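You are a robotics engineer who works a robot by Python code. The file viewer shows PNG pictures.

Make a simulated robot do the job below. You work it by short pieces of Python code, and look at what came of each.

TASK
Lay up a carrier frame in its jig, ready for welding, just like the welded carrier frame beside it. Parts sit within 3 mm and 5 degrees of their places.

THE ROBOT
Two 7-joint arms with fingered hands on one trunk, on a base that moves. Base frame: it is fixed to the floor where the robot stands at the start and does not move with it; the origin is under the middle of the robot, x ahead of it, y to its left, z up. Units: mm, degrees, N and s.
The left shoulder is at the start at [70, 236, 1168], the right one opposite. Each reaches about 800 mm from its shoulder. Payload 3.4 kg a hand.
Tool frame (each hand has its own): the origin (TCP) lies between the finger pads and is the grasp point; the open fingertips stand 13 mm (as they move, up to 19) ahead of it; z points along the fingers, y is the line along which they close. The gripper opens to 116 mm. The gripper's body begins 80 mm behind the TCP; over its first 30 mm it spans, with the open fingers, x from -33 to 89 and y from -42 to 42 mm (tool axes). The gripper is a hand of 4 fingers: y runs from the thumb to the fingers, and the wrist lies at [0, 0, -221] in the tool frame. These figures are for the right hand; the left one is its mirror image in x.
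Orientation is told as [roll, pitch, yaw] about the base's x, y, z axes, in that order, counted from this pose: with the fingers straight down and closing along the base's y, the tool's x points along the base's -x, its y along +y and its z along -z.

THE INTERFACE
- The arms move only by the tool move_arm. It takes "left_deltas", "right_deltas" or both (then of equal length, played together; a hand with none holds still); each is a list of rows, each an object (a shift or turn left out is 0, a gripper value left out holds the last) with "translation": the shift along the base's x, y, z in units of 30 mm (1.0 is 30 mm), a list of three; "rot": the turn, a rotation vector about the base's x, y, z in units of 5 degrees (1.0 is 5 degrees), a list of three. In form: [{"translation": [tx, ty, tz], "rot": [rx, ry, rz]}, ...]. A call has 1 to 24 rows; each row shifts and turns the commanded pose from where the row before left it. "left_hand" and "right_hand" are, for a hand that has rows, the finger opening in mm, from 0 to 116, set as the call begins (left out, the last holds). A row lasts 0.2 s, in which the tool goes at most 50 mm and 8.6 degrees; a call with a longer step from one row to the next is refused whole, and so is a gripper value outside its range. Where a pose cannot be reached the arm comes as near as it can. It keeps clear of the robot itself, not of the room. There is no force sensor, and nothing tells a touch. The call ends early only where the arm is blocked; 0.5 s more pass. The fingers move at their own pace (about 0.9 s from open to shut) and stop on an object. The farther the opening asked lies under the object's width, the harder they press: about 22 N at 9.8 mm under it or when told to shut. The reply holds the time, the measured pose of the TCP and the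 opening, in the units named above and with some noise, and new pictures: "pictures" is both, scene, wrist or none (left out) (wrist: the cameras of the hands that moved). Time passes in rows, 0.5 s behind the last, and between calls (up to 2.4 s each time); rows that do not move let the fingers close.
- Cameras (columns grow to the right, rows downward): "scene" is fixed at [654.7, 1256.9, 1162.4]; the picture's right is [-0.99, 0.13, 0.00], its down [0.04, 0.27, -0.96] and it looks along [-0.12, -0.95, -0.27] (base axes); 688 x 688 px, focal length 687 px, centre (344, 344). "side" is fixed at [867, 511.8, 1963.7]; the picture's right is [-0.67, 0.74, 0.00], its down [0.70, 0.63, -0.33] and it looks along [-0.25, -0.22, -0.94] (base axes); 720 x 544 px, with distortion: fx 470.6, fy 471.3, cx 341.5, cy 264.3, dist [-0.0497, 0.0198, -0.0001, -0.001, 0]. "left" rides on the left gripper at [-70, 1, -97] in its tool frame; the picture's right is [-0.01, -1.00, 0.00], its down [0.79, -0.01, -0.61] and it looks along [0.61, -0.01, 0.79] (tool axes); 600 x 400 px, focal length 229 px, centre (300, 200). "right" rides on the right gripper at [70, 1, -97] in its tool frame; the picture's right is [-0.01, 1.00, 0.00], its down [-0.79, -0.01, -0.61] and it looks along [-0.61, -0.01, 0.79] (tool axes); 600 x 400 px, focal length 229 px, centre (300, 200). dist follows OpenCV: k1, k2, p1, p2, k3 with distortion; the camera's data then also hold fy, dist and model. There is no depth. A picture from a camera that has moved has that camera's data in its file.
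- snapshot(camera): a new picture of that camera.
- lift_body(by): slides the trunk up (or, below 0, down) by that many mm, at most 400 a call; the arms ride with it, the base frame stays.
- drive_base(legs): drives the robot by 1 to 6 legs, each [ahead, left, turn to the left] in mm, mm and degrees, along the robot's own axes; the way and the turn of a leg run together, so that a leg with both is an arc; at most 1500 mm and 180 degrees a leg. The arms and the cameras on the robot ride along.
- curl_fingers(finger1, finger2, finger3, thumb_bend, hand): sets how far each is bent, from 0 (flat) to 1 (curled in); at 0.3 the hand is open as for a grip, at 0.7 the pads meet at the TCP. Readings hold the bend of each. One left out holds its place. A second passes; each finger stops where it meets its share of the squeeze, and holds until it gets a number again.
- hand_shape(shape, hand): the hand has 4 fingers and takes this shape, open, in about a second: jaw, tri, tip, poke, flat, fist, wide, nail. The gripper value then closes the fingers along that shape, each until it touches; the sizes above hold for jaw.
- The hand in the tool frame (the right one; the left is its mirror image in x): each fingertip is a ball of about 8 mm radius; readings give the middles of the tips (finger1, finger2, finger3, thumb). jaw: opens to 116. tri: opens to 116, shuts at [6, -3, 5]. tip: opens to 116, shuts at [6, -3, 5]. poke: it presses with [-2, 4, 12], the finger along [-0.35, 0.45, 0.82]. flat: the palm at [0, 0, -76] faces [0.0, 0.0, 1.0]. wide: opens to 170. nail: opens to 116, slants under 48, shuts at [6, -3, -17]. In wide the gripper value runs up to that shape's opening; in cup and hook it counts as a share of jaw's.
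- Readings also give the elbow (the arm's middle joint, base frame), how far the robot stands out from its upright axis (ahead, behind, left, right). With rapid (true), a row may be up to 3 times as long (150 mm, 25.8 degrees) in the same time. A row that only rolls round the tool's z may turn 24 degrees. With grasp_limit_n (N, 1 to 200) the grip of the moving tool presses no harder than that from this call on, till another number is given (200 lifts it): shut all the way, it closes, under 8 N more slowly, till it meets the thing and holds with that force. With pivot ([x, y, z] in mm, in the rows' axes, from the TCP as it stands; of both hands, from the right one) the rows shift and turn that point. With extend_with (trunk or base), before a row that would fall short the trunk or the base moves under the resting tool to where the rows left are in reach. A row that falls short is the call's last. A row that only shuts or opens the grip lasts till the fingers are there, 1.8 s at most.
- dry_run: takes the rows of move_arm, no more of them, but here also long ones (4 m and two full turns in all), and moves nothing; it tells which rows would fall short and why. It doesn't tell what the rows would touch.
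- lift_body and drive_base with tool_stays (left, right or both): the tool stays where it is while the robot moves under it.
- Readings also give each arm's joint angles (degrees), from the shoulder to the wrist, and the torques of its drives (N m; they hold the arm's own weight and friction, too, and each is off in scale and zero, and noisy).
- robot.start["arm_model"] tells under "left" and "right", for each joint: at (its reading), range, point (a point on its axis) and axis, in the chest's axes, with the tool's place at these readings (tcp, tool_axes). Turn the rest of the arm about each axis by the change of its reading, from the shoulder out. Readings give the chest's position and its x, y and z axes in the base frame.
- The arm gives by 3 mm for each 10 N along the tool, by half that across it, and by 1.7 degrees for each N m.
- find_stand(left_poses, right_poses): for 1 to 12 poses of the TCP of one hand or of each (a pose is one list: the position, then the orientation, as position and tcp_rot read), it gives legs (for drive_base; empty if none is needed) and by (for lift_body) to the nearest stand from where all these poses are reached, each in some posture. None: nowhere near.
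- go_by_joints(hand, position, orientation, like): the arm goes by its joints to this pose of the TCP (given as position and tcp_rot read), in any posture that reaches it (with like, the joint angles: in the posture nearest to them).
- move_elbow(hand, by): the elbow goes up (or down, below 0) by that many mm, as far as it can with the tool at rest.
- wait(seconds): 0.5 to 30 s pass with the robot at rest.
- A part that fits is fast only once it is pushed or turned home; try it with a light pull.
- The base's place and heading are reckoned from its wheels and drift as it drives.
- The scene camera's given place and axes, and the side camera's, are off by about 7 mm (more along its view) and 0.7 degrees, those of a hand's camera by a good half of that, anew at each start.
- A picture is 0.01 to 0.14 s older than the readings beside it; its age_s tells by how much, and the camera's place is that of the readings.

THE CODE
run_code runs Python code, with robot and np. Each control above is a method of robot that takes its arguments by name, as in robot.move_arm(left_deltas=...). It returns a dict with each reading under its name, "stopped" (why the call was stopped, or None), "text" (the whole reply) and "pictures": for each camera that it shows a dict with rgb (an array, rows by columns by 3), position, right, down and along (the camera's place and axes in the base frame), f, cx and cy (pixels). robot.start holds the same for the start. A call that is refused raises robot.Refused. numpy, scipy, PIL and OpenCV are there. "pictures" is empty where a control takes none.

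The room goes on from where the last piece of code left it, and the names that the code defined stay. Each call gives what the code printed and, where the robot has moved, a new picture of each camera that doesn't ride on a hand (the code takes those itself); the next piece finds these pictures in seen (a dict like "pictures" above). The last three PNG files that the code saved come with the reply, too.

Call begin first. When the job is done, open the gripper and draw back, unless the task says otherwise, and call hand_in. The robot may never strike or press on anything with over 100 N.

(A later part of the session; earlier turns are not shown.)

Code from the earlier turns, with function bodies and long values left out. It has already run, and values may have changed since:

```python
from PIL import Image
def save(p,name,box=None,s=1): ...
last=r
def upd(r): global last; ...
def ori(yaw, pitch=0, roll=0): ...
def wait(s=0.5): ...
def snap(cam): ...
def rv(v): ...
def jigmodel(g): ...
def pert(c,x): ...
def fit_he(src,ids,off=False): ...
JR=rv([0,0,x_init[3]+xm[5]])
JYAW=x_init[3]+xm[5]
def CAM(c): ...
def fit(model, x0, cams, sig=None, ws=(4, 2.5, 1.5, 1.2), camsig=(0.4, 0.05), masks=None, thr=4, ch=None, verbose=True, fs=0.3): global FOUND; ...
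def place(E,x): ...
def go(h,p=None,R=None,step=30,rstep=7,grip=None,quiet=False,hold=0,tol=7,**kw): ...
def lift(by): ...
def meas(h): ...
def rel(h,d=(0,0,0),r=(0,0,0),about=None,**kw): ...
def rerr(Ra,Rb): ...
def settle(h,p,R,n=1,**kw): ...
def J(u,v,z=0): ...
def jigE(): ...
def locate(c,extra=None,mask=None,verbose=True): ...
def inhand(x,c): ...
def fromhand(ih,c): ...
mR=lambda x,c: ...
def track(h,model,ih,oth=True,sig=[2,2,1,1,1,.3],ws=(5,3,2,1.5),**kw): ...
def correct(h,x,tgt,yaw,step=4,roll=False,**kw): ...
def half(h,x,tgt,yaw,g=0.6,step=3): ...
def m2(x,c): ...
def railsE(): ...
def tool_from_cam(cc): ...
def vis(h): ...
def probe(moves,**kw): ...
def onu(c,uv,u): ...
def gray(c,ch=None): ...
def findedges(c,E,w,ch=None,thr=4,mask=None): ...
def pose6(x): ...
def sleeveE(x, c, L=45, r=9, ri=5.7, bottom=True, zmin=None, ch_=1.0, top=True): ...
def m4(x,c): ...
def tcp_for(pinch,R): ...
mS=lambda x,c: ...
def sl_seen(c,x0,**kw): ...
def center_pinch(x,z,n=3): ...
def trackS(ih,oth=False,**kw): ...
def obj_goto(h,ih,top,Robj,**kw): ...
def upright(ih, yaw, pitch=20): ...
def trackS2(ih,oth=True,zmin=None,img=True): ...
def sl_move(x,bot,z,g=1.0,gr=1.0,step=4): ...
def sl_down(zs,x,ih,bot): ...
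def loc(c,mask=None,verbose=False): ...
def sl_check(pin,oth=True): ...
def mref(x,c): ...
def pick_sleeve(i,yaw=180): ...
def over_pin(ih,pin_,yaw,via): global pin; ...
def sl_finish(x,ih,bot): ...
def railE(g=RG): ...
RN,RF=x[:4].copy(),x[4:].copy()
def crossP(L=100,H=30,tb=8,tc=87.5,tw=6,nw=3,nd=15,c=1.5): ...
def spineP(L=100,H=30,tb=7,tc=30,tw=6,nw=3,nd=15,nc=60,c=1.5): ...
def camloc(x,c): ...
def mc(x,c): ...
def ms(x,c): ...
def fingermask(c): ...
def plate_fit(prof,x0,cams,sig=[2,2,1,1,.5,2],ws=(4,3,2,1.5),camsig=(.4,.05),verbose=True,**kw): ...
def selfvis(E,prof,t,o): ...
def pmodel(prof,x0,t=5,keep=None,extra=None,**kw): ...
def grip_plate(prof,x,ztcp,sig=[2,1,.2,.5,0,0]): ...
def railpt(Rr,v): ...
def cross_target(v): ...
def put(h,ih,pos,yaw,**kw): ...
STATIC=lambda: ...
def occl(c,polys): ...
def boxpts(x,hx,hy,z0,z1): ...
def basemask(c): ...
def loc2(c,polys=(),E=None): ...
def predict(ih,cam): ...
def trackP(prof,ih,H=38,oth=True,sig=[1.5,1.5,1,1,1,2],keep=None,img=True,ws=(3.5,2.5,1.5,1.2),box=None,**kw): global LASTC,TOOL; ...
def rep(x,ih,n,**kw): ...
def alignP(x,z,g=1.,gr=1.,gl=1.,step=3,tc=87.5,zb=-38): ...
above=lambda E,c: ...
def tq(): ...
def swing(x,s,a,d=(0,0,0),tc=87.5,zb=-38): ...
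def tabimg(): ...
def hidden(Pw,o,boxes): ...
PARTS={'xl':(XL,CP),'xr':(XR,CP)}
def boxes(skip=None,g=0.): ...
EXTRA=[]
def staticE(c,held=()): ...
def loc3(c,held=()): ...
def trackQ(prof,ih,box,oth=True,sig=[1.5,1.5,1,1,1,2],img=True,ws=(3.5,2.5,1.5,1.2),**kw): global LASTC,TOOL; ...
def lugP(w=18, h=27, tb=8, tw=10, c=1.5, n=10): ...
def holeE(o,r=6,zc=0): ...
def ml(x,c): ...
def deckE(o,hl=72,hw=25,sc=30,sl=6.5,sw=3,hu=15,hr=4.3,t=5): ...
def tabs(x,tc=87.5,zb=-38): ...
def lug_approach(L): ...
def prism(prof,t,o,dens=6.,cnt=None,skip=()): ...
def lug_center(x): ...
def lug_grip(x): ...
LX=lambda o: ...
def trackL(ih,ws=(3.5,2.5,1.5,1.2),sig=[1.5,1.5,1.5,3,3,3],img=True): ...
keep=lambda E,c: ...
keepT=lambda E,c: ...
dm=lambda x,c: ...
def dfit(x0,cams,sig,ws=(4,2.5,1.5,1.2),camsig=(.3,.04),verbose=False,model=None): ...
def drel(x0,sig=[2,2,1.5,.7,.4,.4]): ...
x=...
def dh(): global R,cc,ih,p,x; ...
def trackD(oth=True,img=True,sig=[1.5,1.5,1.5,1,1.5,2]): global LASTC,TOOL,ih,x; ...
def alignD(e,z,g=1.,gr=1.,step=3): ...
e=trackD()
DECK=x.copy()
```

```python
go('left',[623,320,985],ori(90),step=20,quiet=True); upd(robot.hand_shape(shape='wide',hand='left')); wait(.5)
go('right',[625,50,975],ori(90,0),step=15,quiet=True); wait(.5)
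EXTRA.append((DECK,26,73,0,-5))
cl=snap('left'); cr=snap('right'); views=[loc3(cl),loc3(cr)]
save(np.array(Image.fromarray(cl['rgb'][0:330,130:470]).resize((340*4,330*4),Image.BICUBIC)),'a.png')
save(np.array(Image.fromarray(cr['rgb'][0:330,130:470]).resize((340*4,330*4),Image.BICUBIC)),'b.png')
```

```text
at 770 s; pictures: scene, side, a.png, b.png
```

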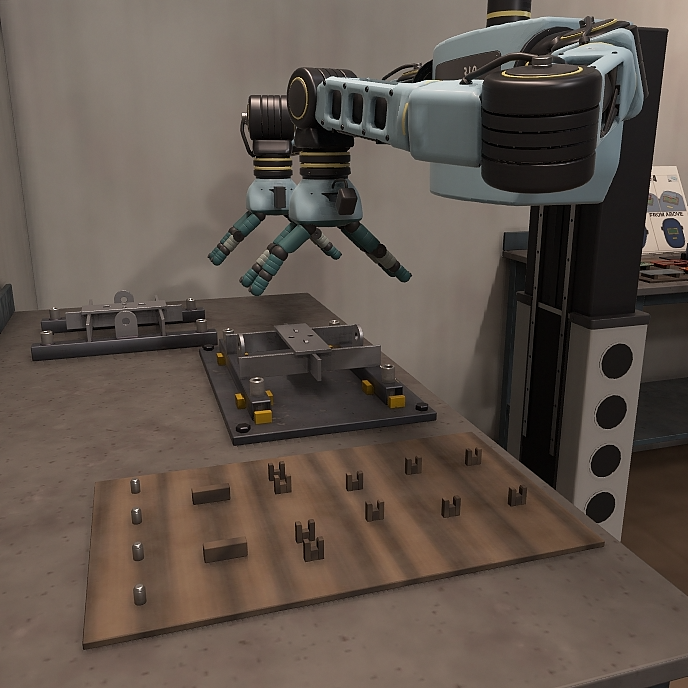

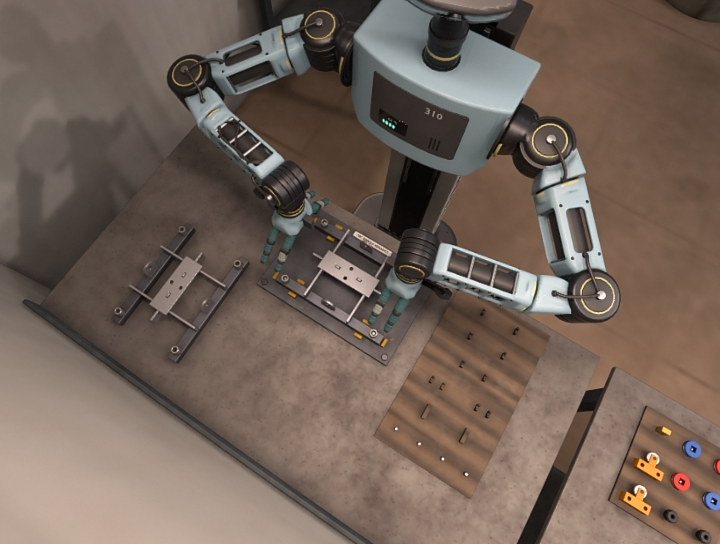

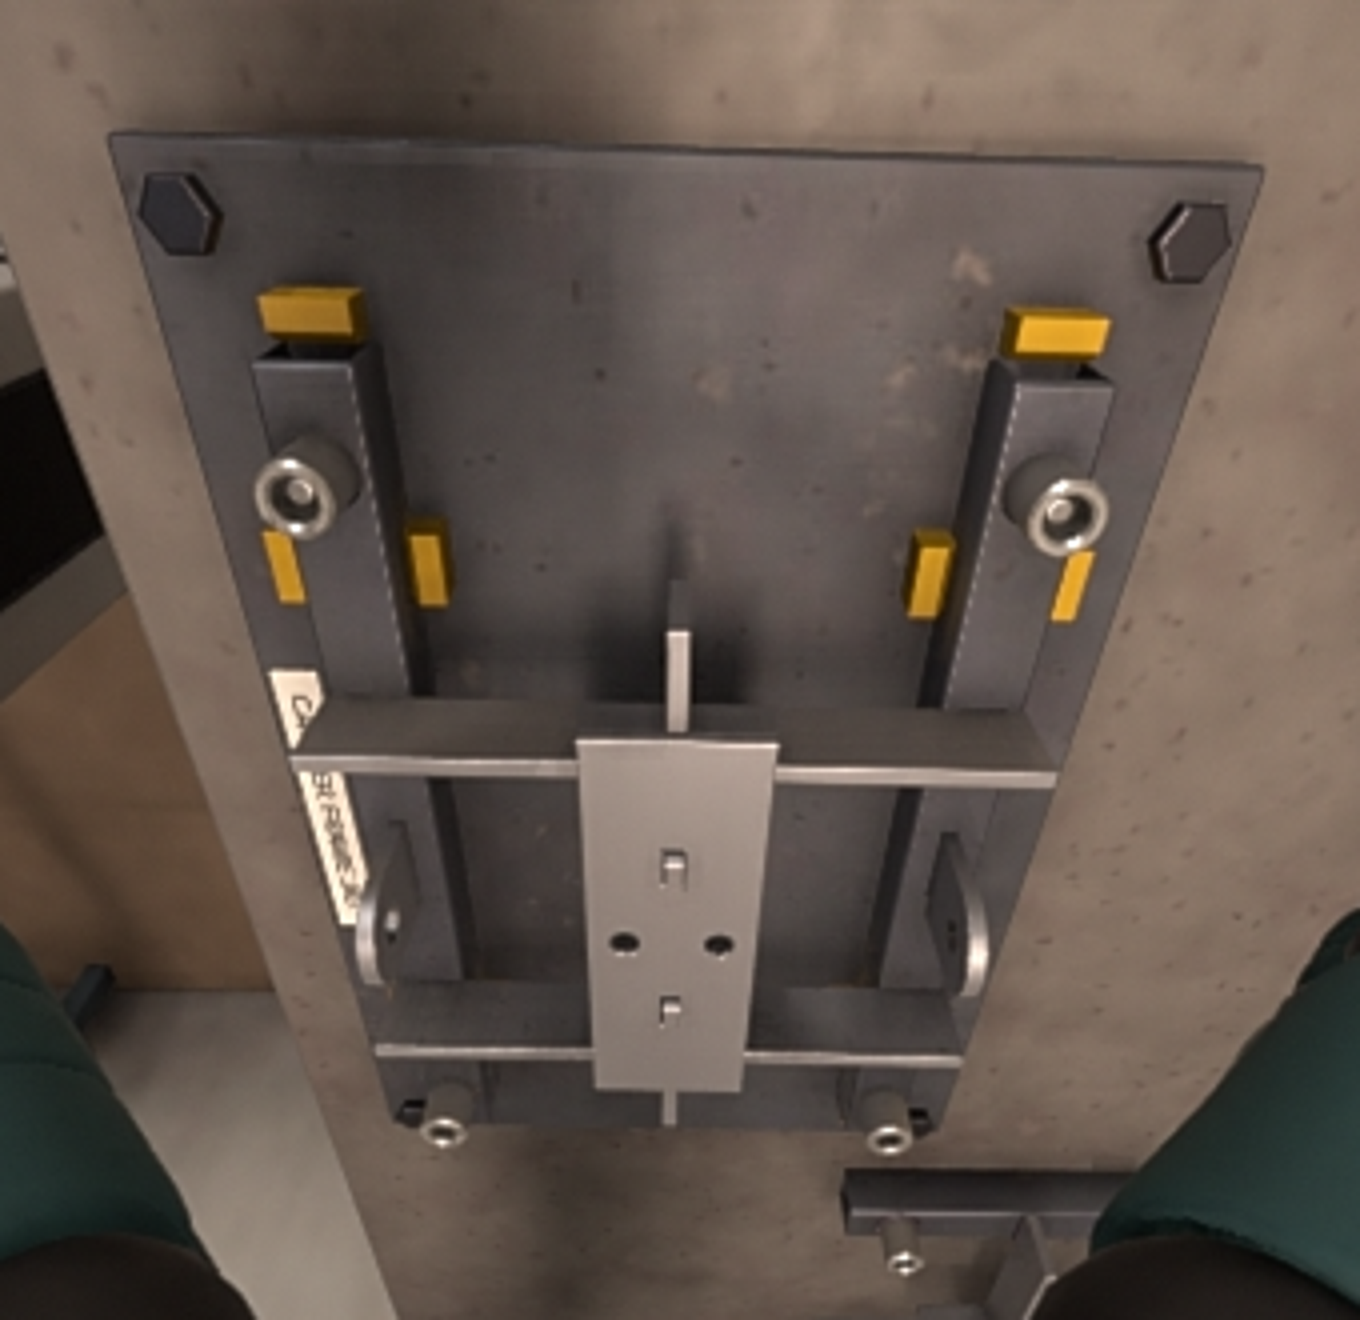

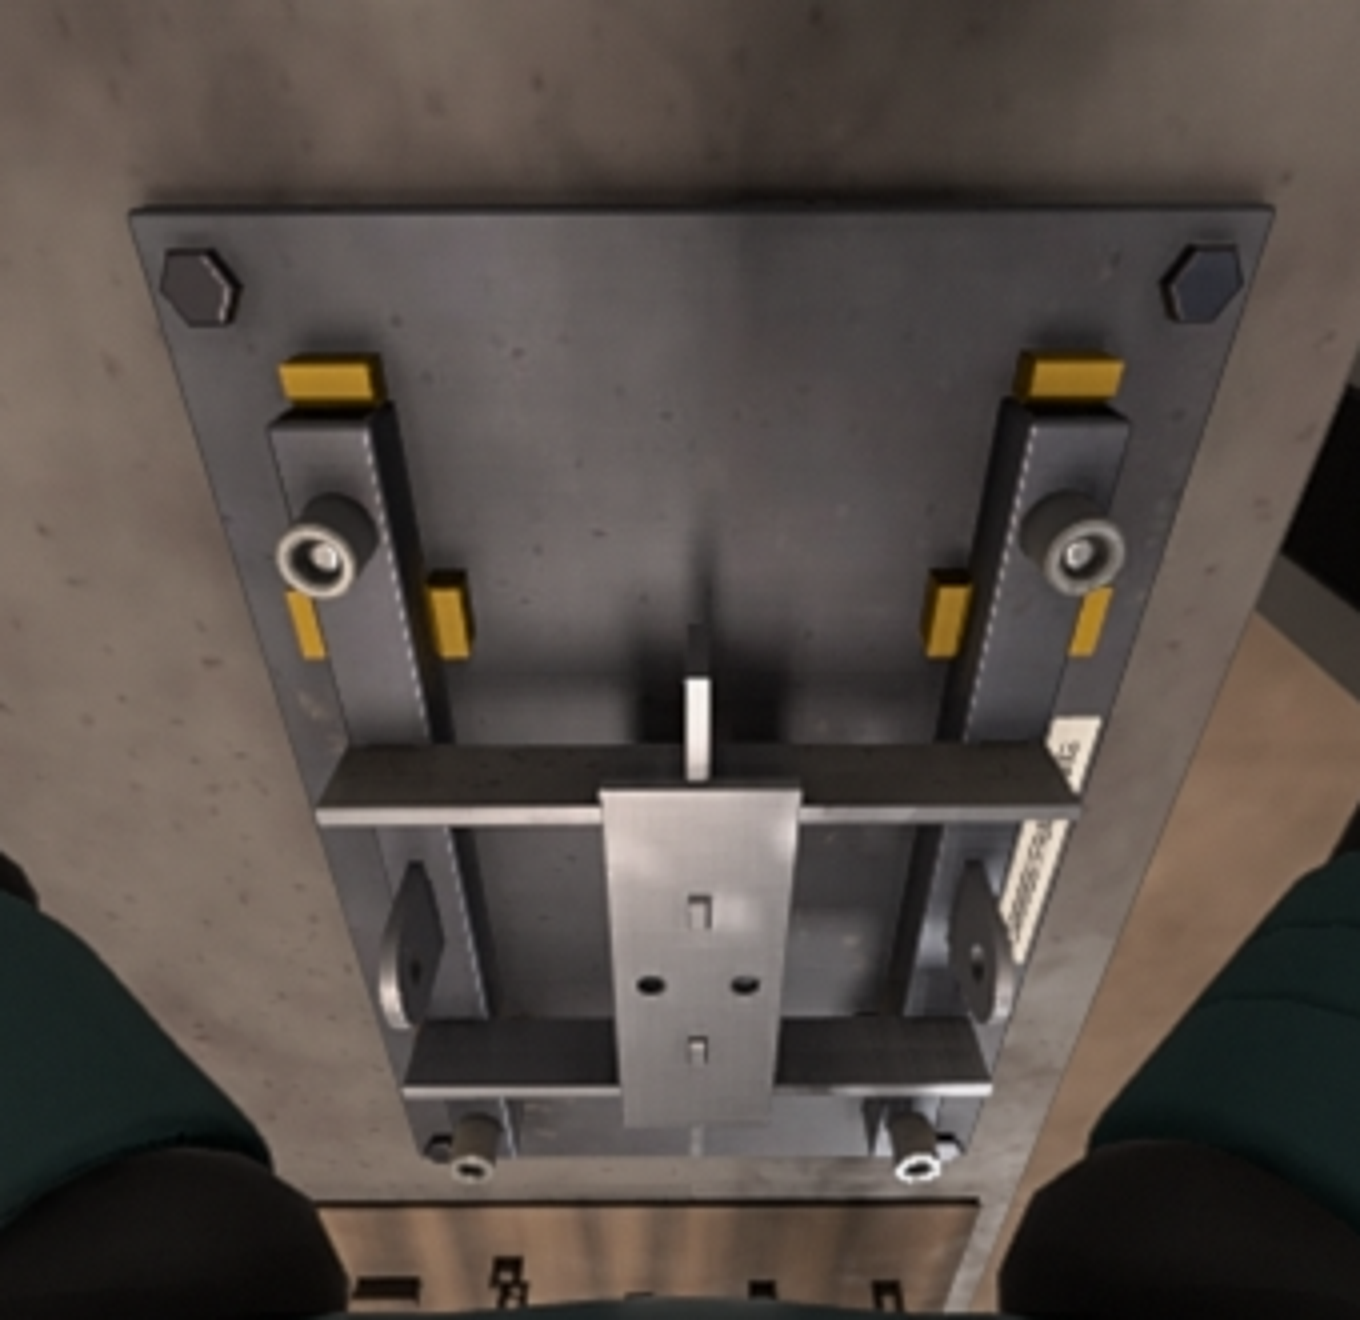

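```python
def off(x,nom): return np.round(JR.T@(np.array(x[:3])-nom),1).tolist()
noms={'xl':(J(0,60,885.9),JYAW-90),'xr':(J(0,-60,885.9),JYAW-90),'sp':(J(0,0,885.9),JYAW),'lugF':(J(87.5,0,883.9),JYAW),'lugN':(J(-87.5,0,883.9),JYAW)}
for k,(x0,pr) in PARTS.items():
    keep=lambda E,c,k=k:(~hidden(E[:,:3],c['position'],boxes(k)))&(E[:,2]>856.4)
    xx,cc,m=plate_fit(pr,x0,views,sig=[2,2,2,2,2,3],camsig=(.1,.02),verbose=False,keep=keep,ws=(3,2,1.5,1.2),**({'extra':LX} if k[:3]=='lug' else {}))
    print(k,off(xx,noms[k][0]),'yaw %.1f tilt %.1f lean %.1f'%(xx[3]-noms[k][1],xx[4],xx[5]),[len(f) for f in FOUND])
xx,cc=dfit(DECK,views,[2,2,2,2,2,2],ws=(3,2,1.2),camsig=(.1,.02)); print('deck',off(xx,J(0,0,890.9)),np.round(xx[3:]-[JYAW,0,0],1))
for a in(-87.5,87.5):
    for b in(-125,125):
        m=lambda x,c:sleeveE(x,c,45,9,5.35,zmin=18)
        xx,cc=fit(m,[*J(a,b,876),0,0,0],views,sig=[2,2,3,0,2,2],ch='mix',ws=(3,2,1.5),camsig=(.1,.02),verbose=False); print('sleeve',a,b,off(xx,J(a,b,876)),np.round(xx[4:],1))
print('rails',off([*RN[:3]],J(-87.5,0,855.9)),off([*RF[:3]],J(87.5,0,855.9)))
go('right',[660,-40,985],ori(45),step=20,rstep=7,quiet=True); go('right',[725,-149,965],ori(0),step=20,rstep=7); wait(.5)
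cr=snap('right'); save(np.array(Image.fromarray(cr['rgb'][0:330,130:470]).resize((340*4,330*4),Image.BICUBIC)),'a.png')
```

```text
xl [-0.0, -0.9, -0.3] yaw -0.0 tilt 0.0 lean 0.2 [63, 54]
xr [0.7, -0.1, -0.4] yaw 0.0 tilt -0.1 lean -0.0 [61, 61]
sp [0.6, -0.9, -0.9] yaw 0.3 tilt -0.2 lean 0.4 [52, 47]
lugF [0.3, -0.9, -0.1] yaw 2.5 tilt 0.5 lean -0.3 [52, 56]
lugN [0.8, -1.7, -0.4] yaw 0.8 tilt -0.6 lean 0.2 [56, 57]
deck [0.2, 0.0, -0.3] [-0.1 -0.2 -0.1]
sleeve -87.5 -125 [0.0, -0.6, -1.2] [1.4 0.6]
sleeve -87.5 125 [-0.1, -0.2, -0.4] [-2.9 -0.1]
sleeve 87.5 -125 [0.9, -0.6, -0.3] [0.9 0. ]
sleeve 87.5 125 [0.6, -0.4, -0.8] [-2.9  0.4]
rails [0.5, -0.6, -0.1] [0.5, -0.6, -0.1]
right p [ 727.3 -148.7  965.9] rpy [-0.2  0.1 -0.5] err [2.3 0.3 0.9] [-0.2  0.1 -0.5] grip 170.1 q [70, 66, -74, 101, 82, -90, -56] stop None
at 774 s; pictures: scene, side, a.png
```

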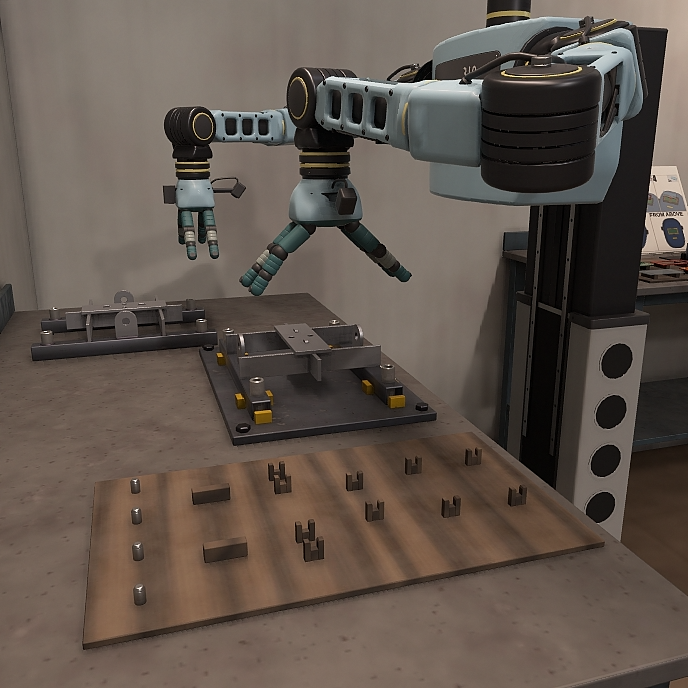

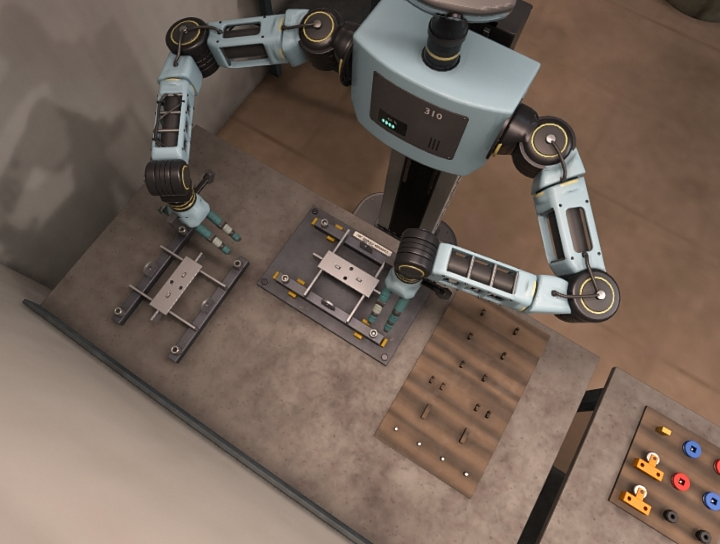

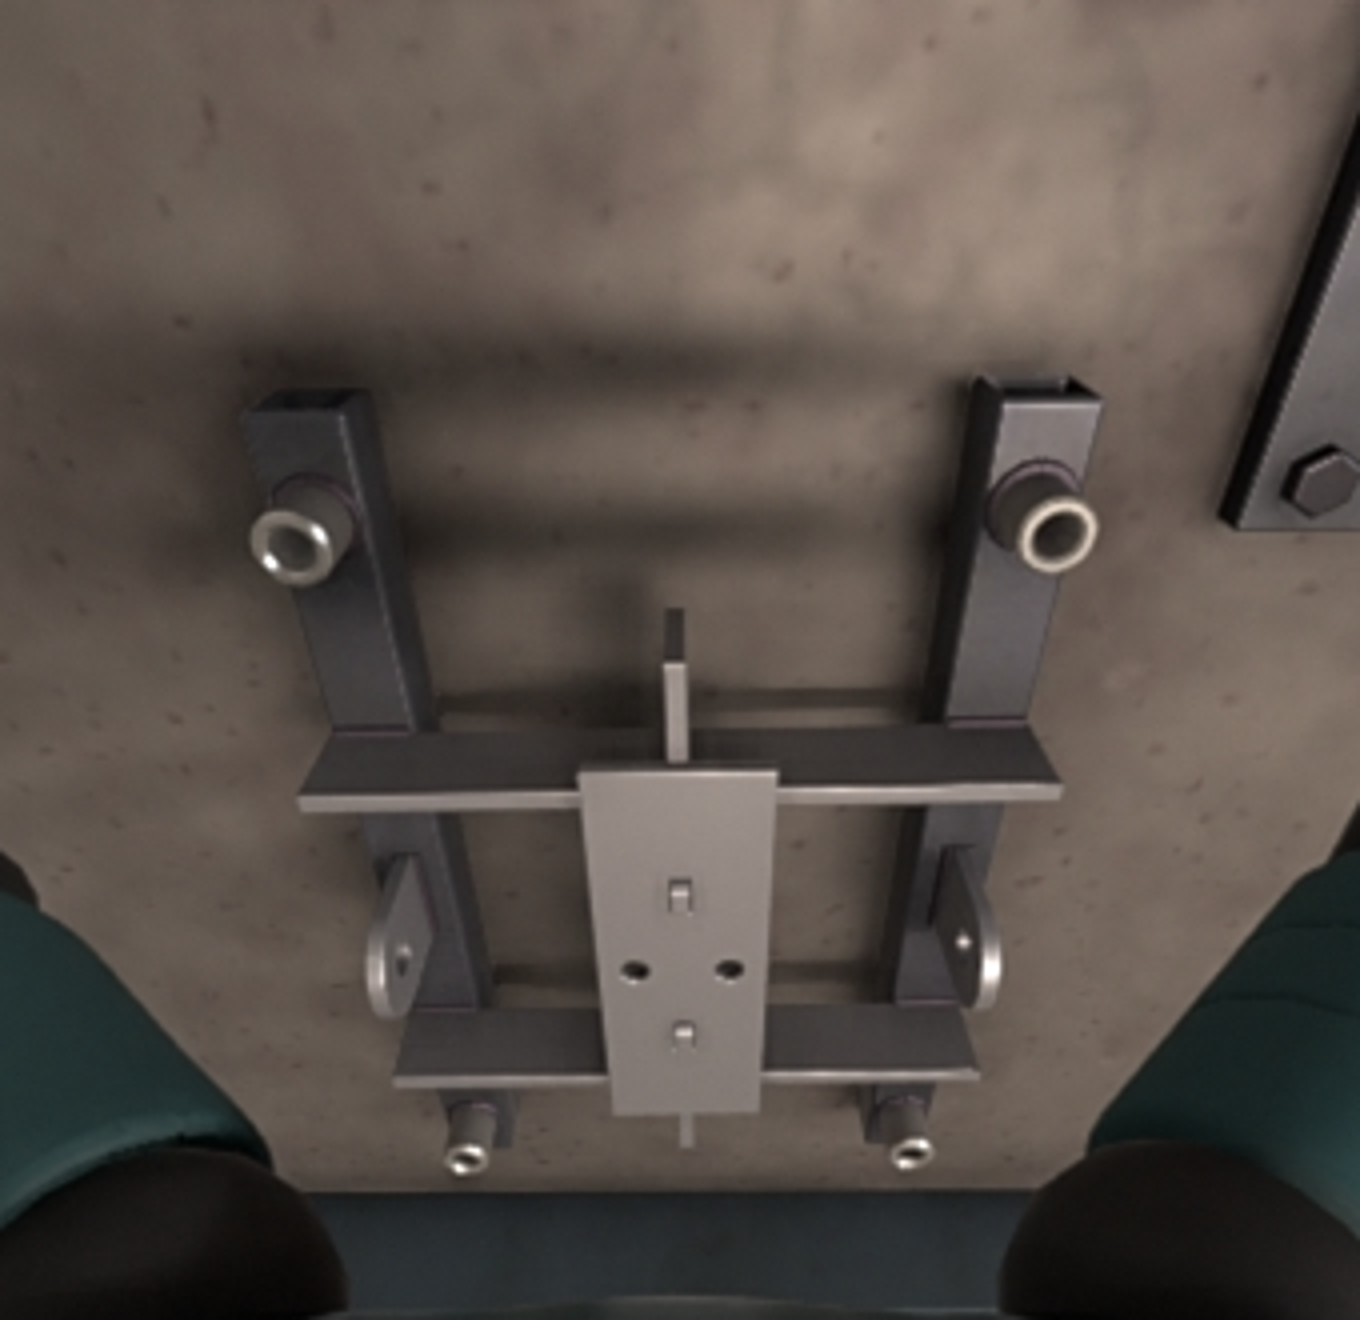

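```python
go('right',[680,-50,1020],ori(40),step=20,rstep=7)
go('left',[650,470,1020],ori(70),step=25,rstep=7)
upd(robot.hand_shape(shape='jaw',hand='left')); upd(robot.hand_shape(shape='jaw',hand='right'))
wait(3); print(last['left_grip_width'],last['right_grip_width'])
s=snap('scene'); Image.fromarray(s['rgb'][270:460,20:450]).resize((430*3,190*3),Image.BICUBIC).save('a.png')
s=snap('side'); Image.fromarray(s['rgb'][190:380,100:450]).resize((350*4,190*4),Image.BICUBIC).save('b.png')
```

```text
right p [ 683.6  -51.5 1020. ] rpy [-0.3 -0.1 39.8] err [ 3.6 -1.5  0. ] [-0.2 -0.3 -0.2] grip 170.1 q [77, 61, -74, 117, 86, -97, -75] stop None
left p [ 648.2  469.3 1019.8] rpy [ 0.2  0.7 70.1] err [-1.8 -0.7 -0.2] [-0.6  0.4  0.1] grip 166.5 q [72, 75, -68, 124, -91, 96, 28] stop None
115.6 115.7
at 783 s; pictures: scene, side, a.png, b.png
```

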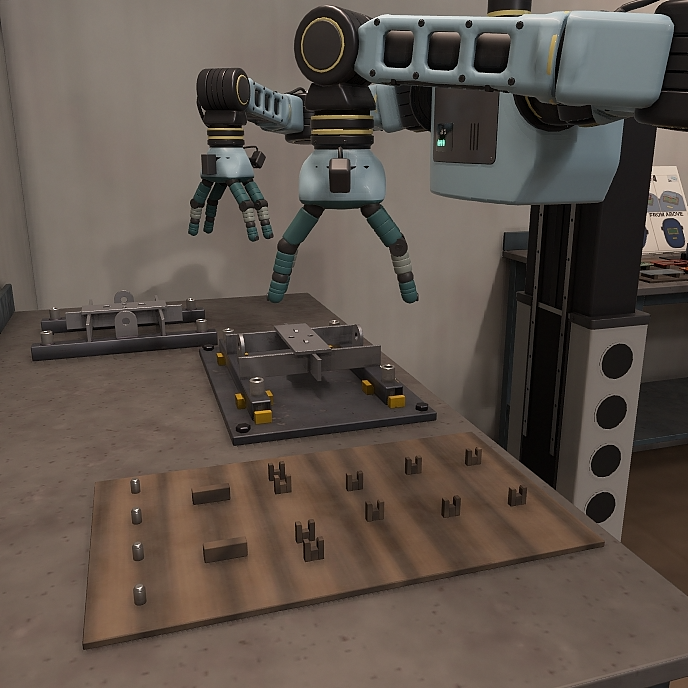

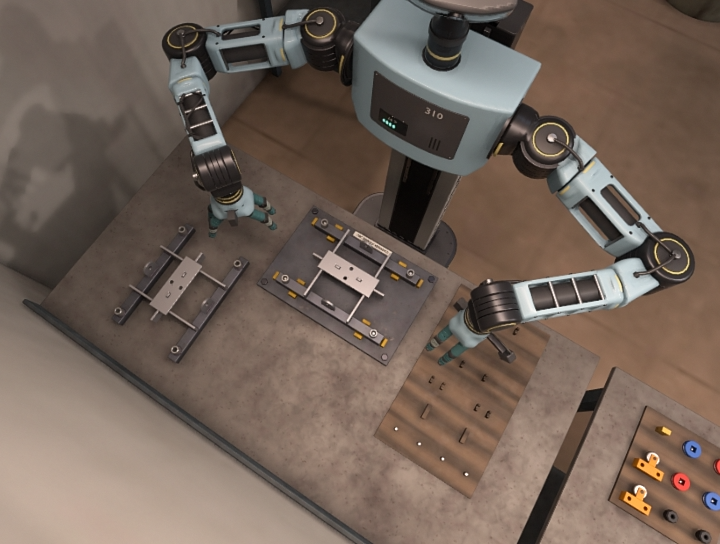

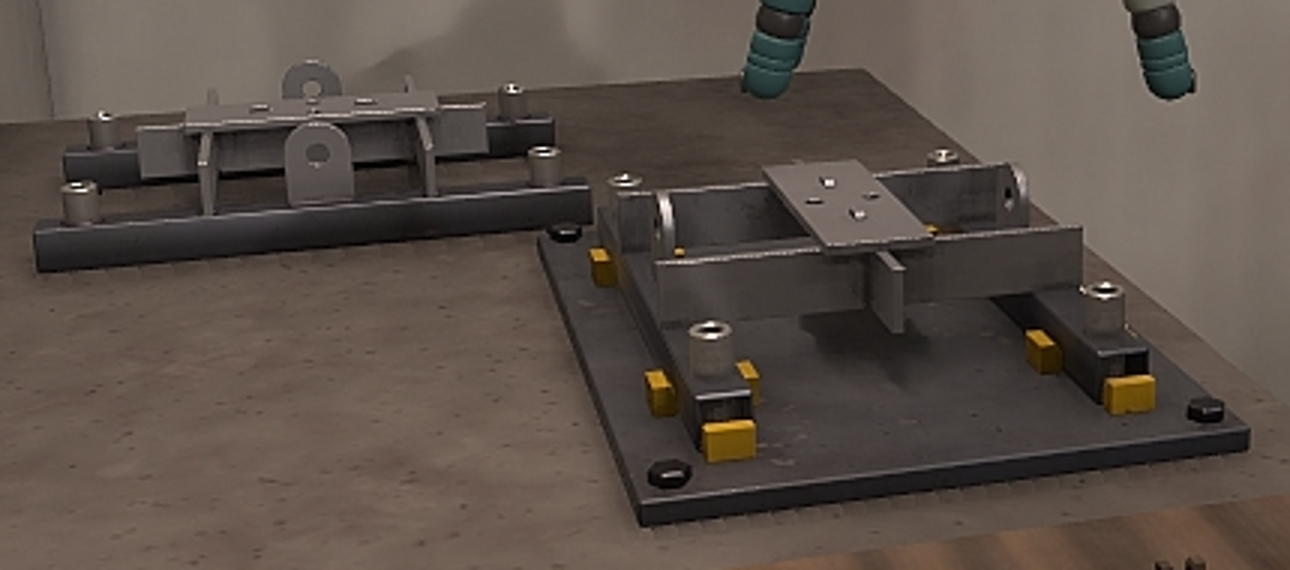

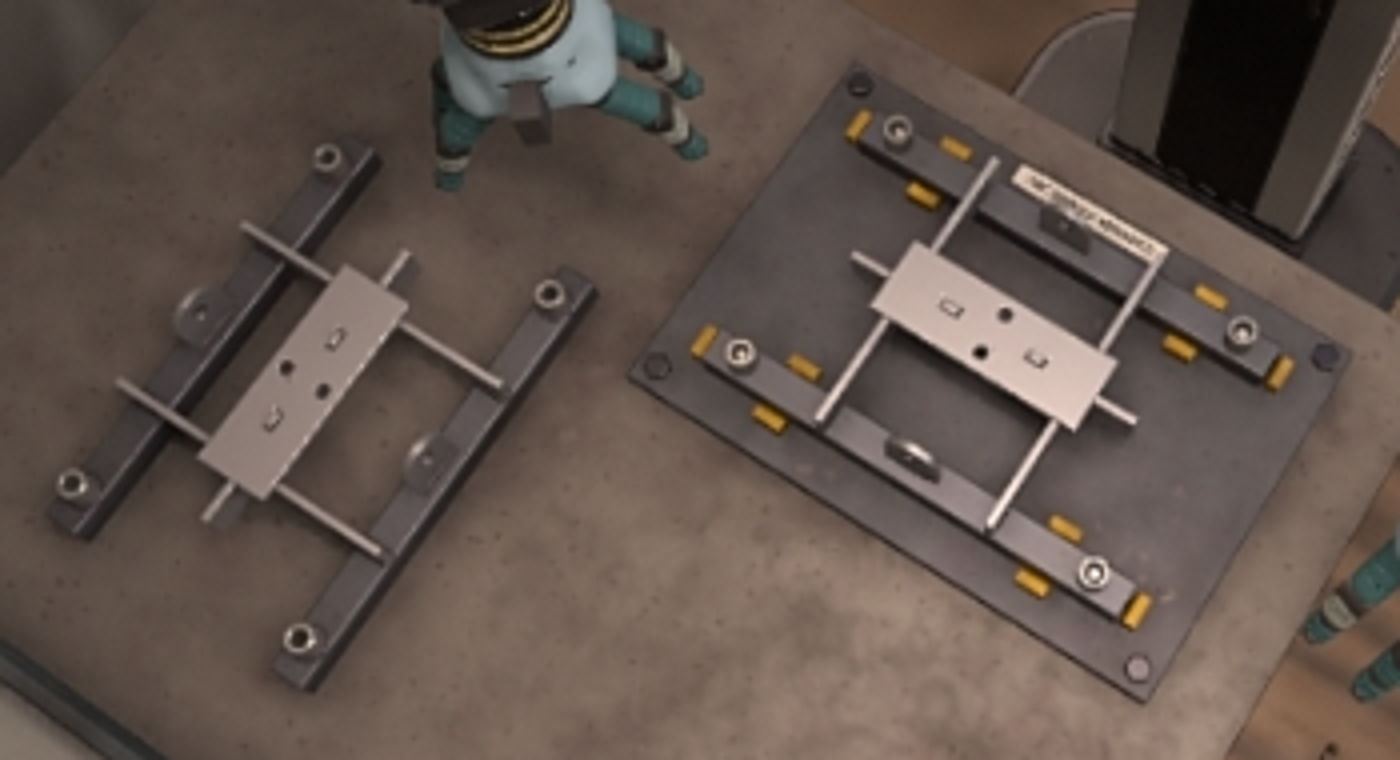

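Request:
hand_in()

```text
Handed in.
```

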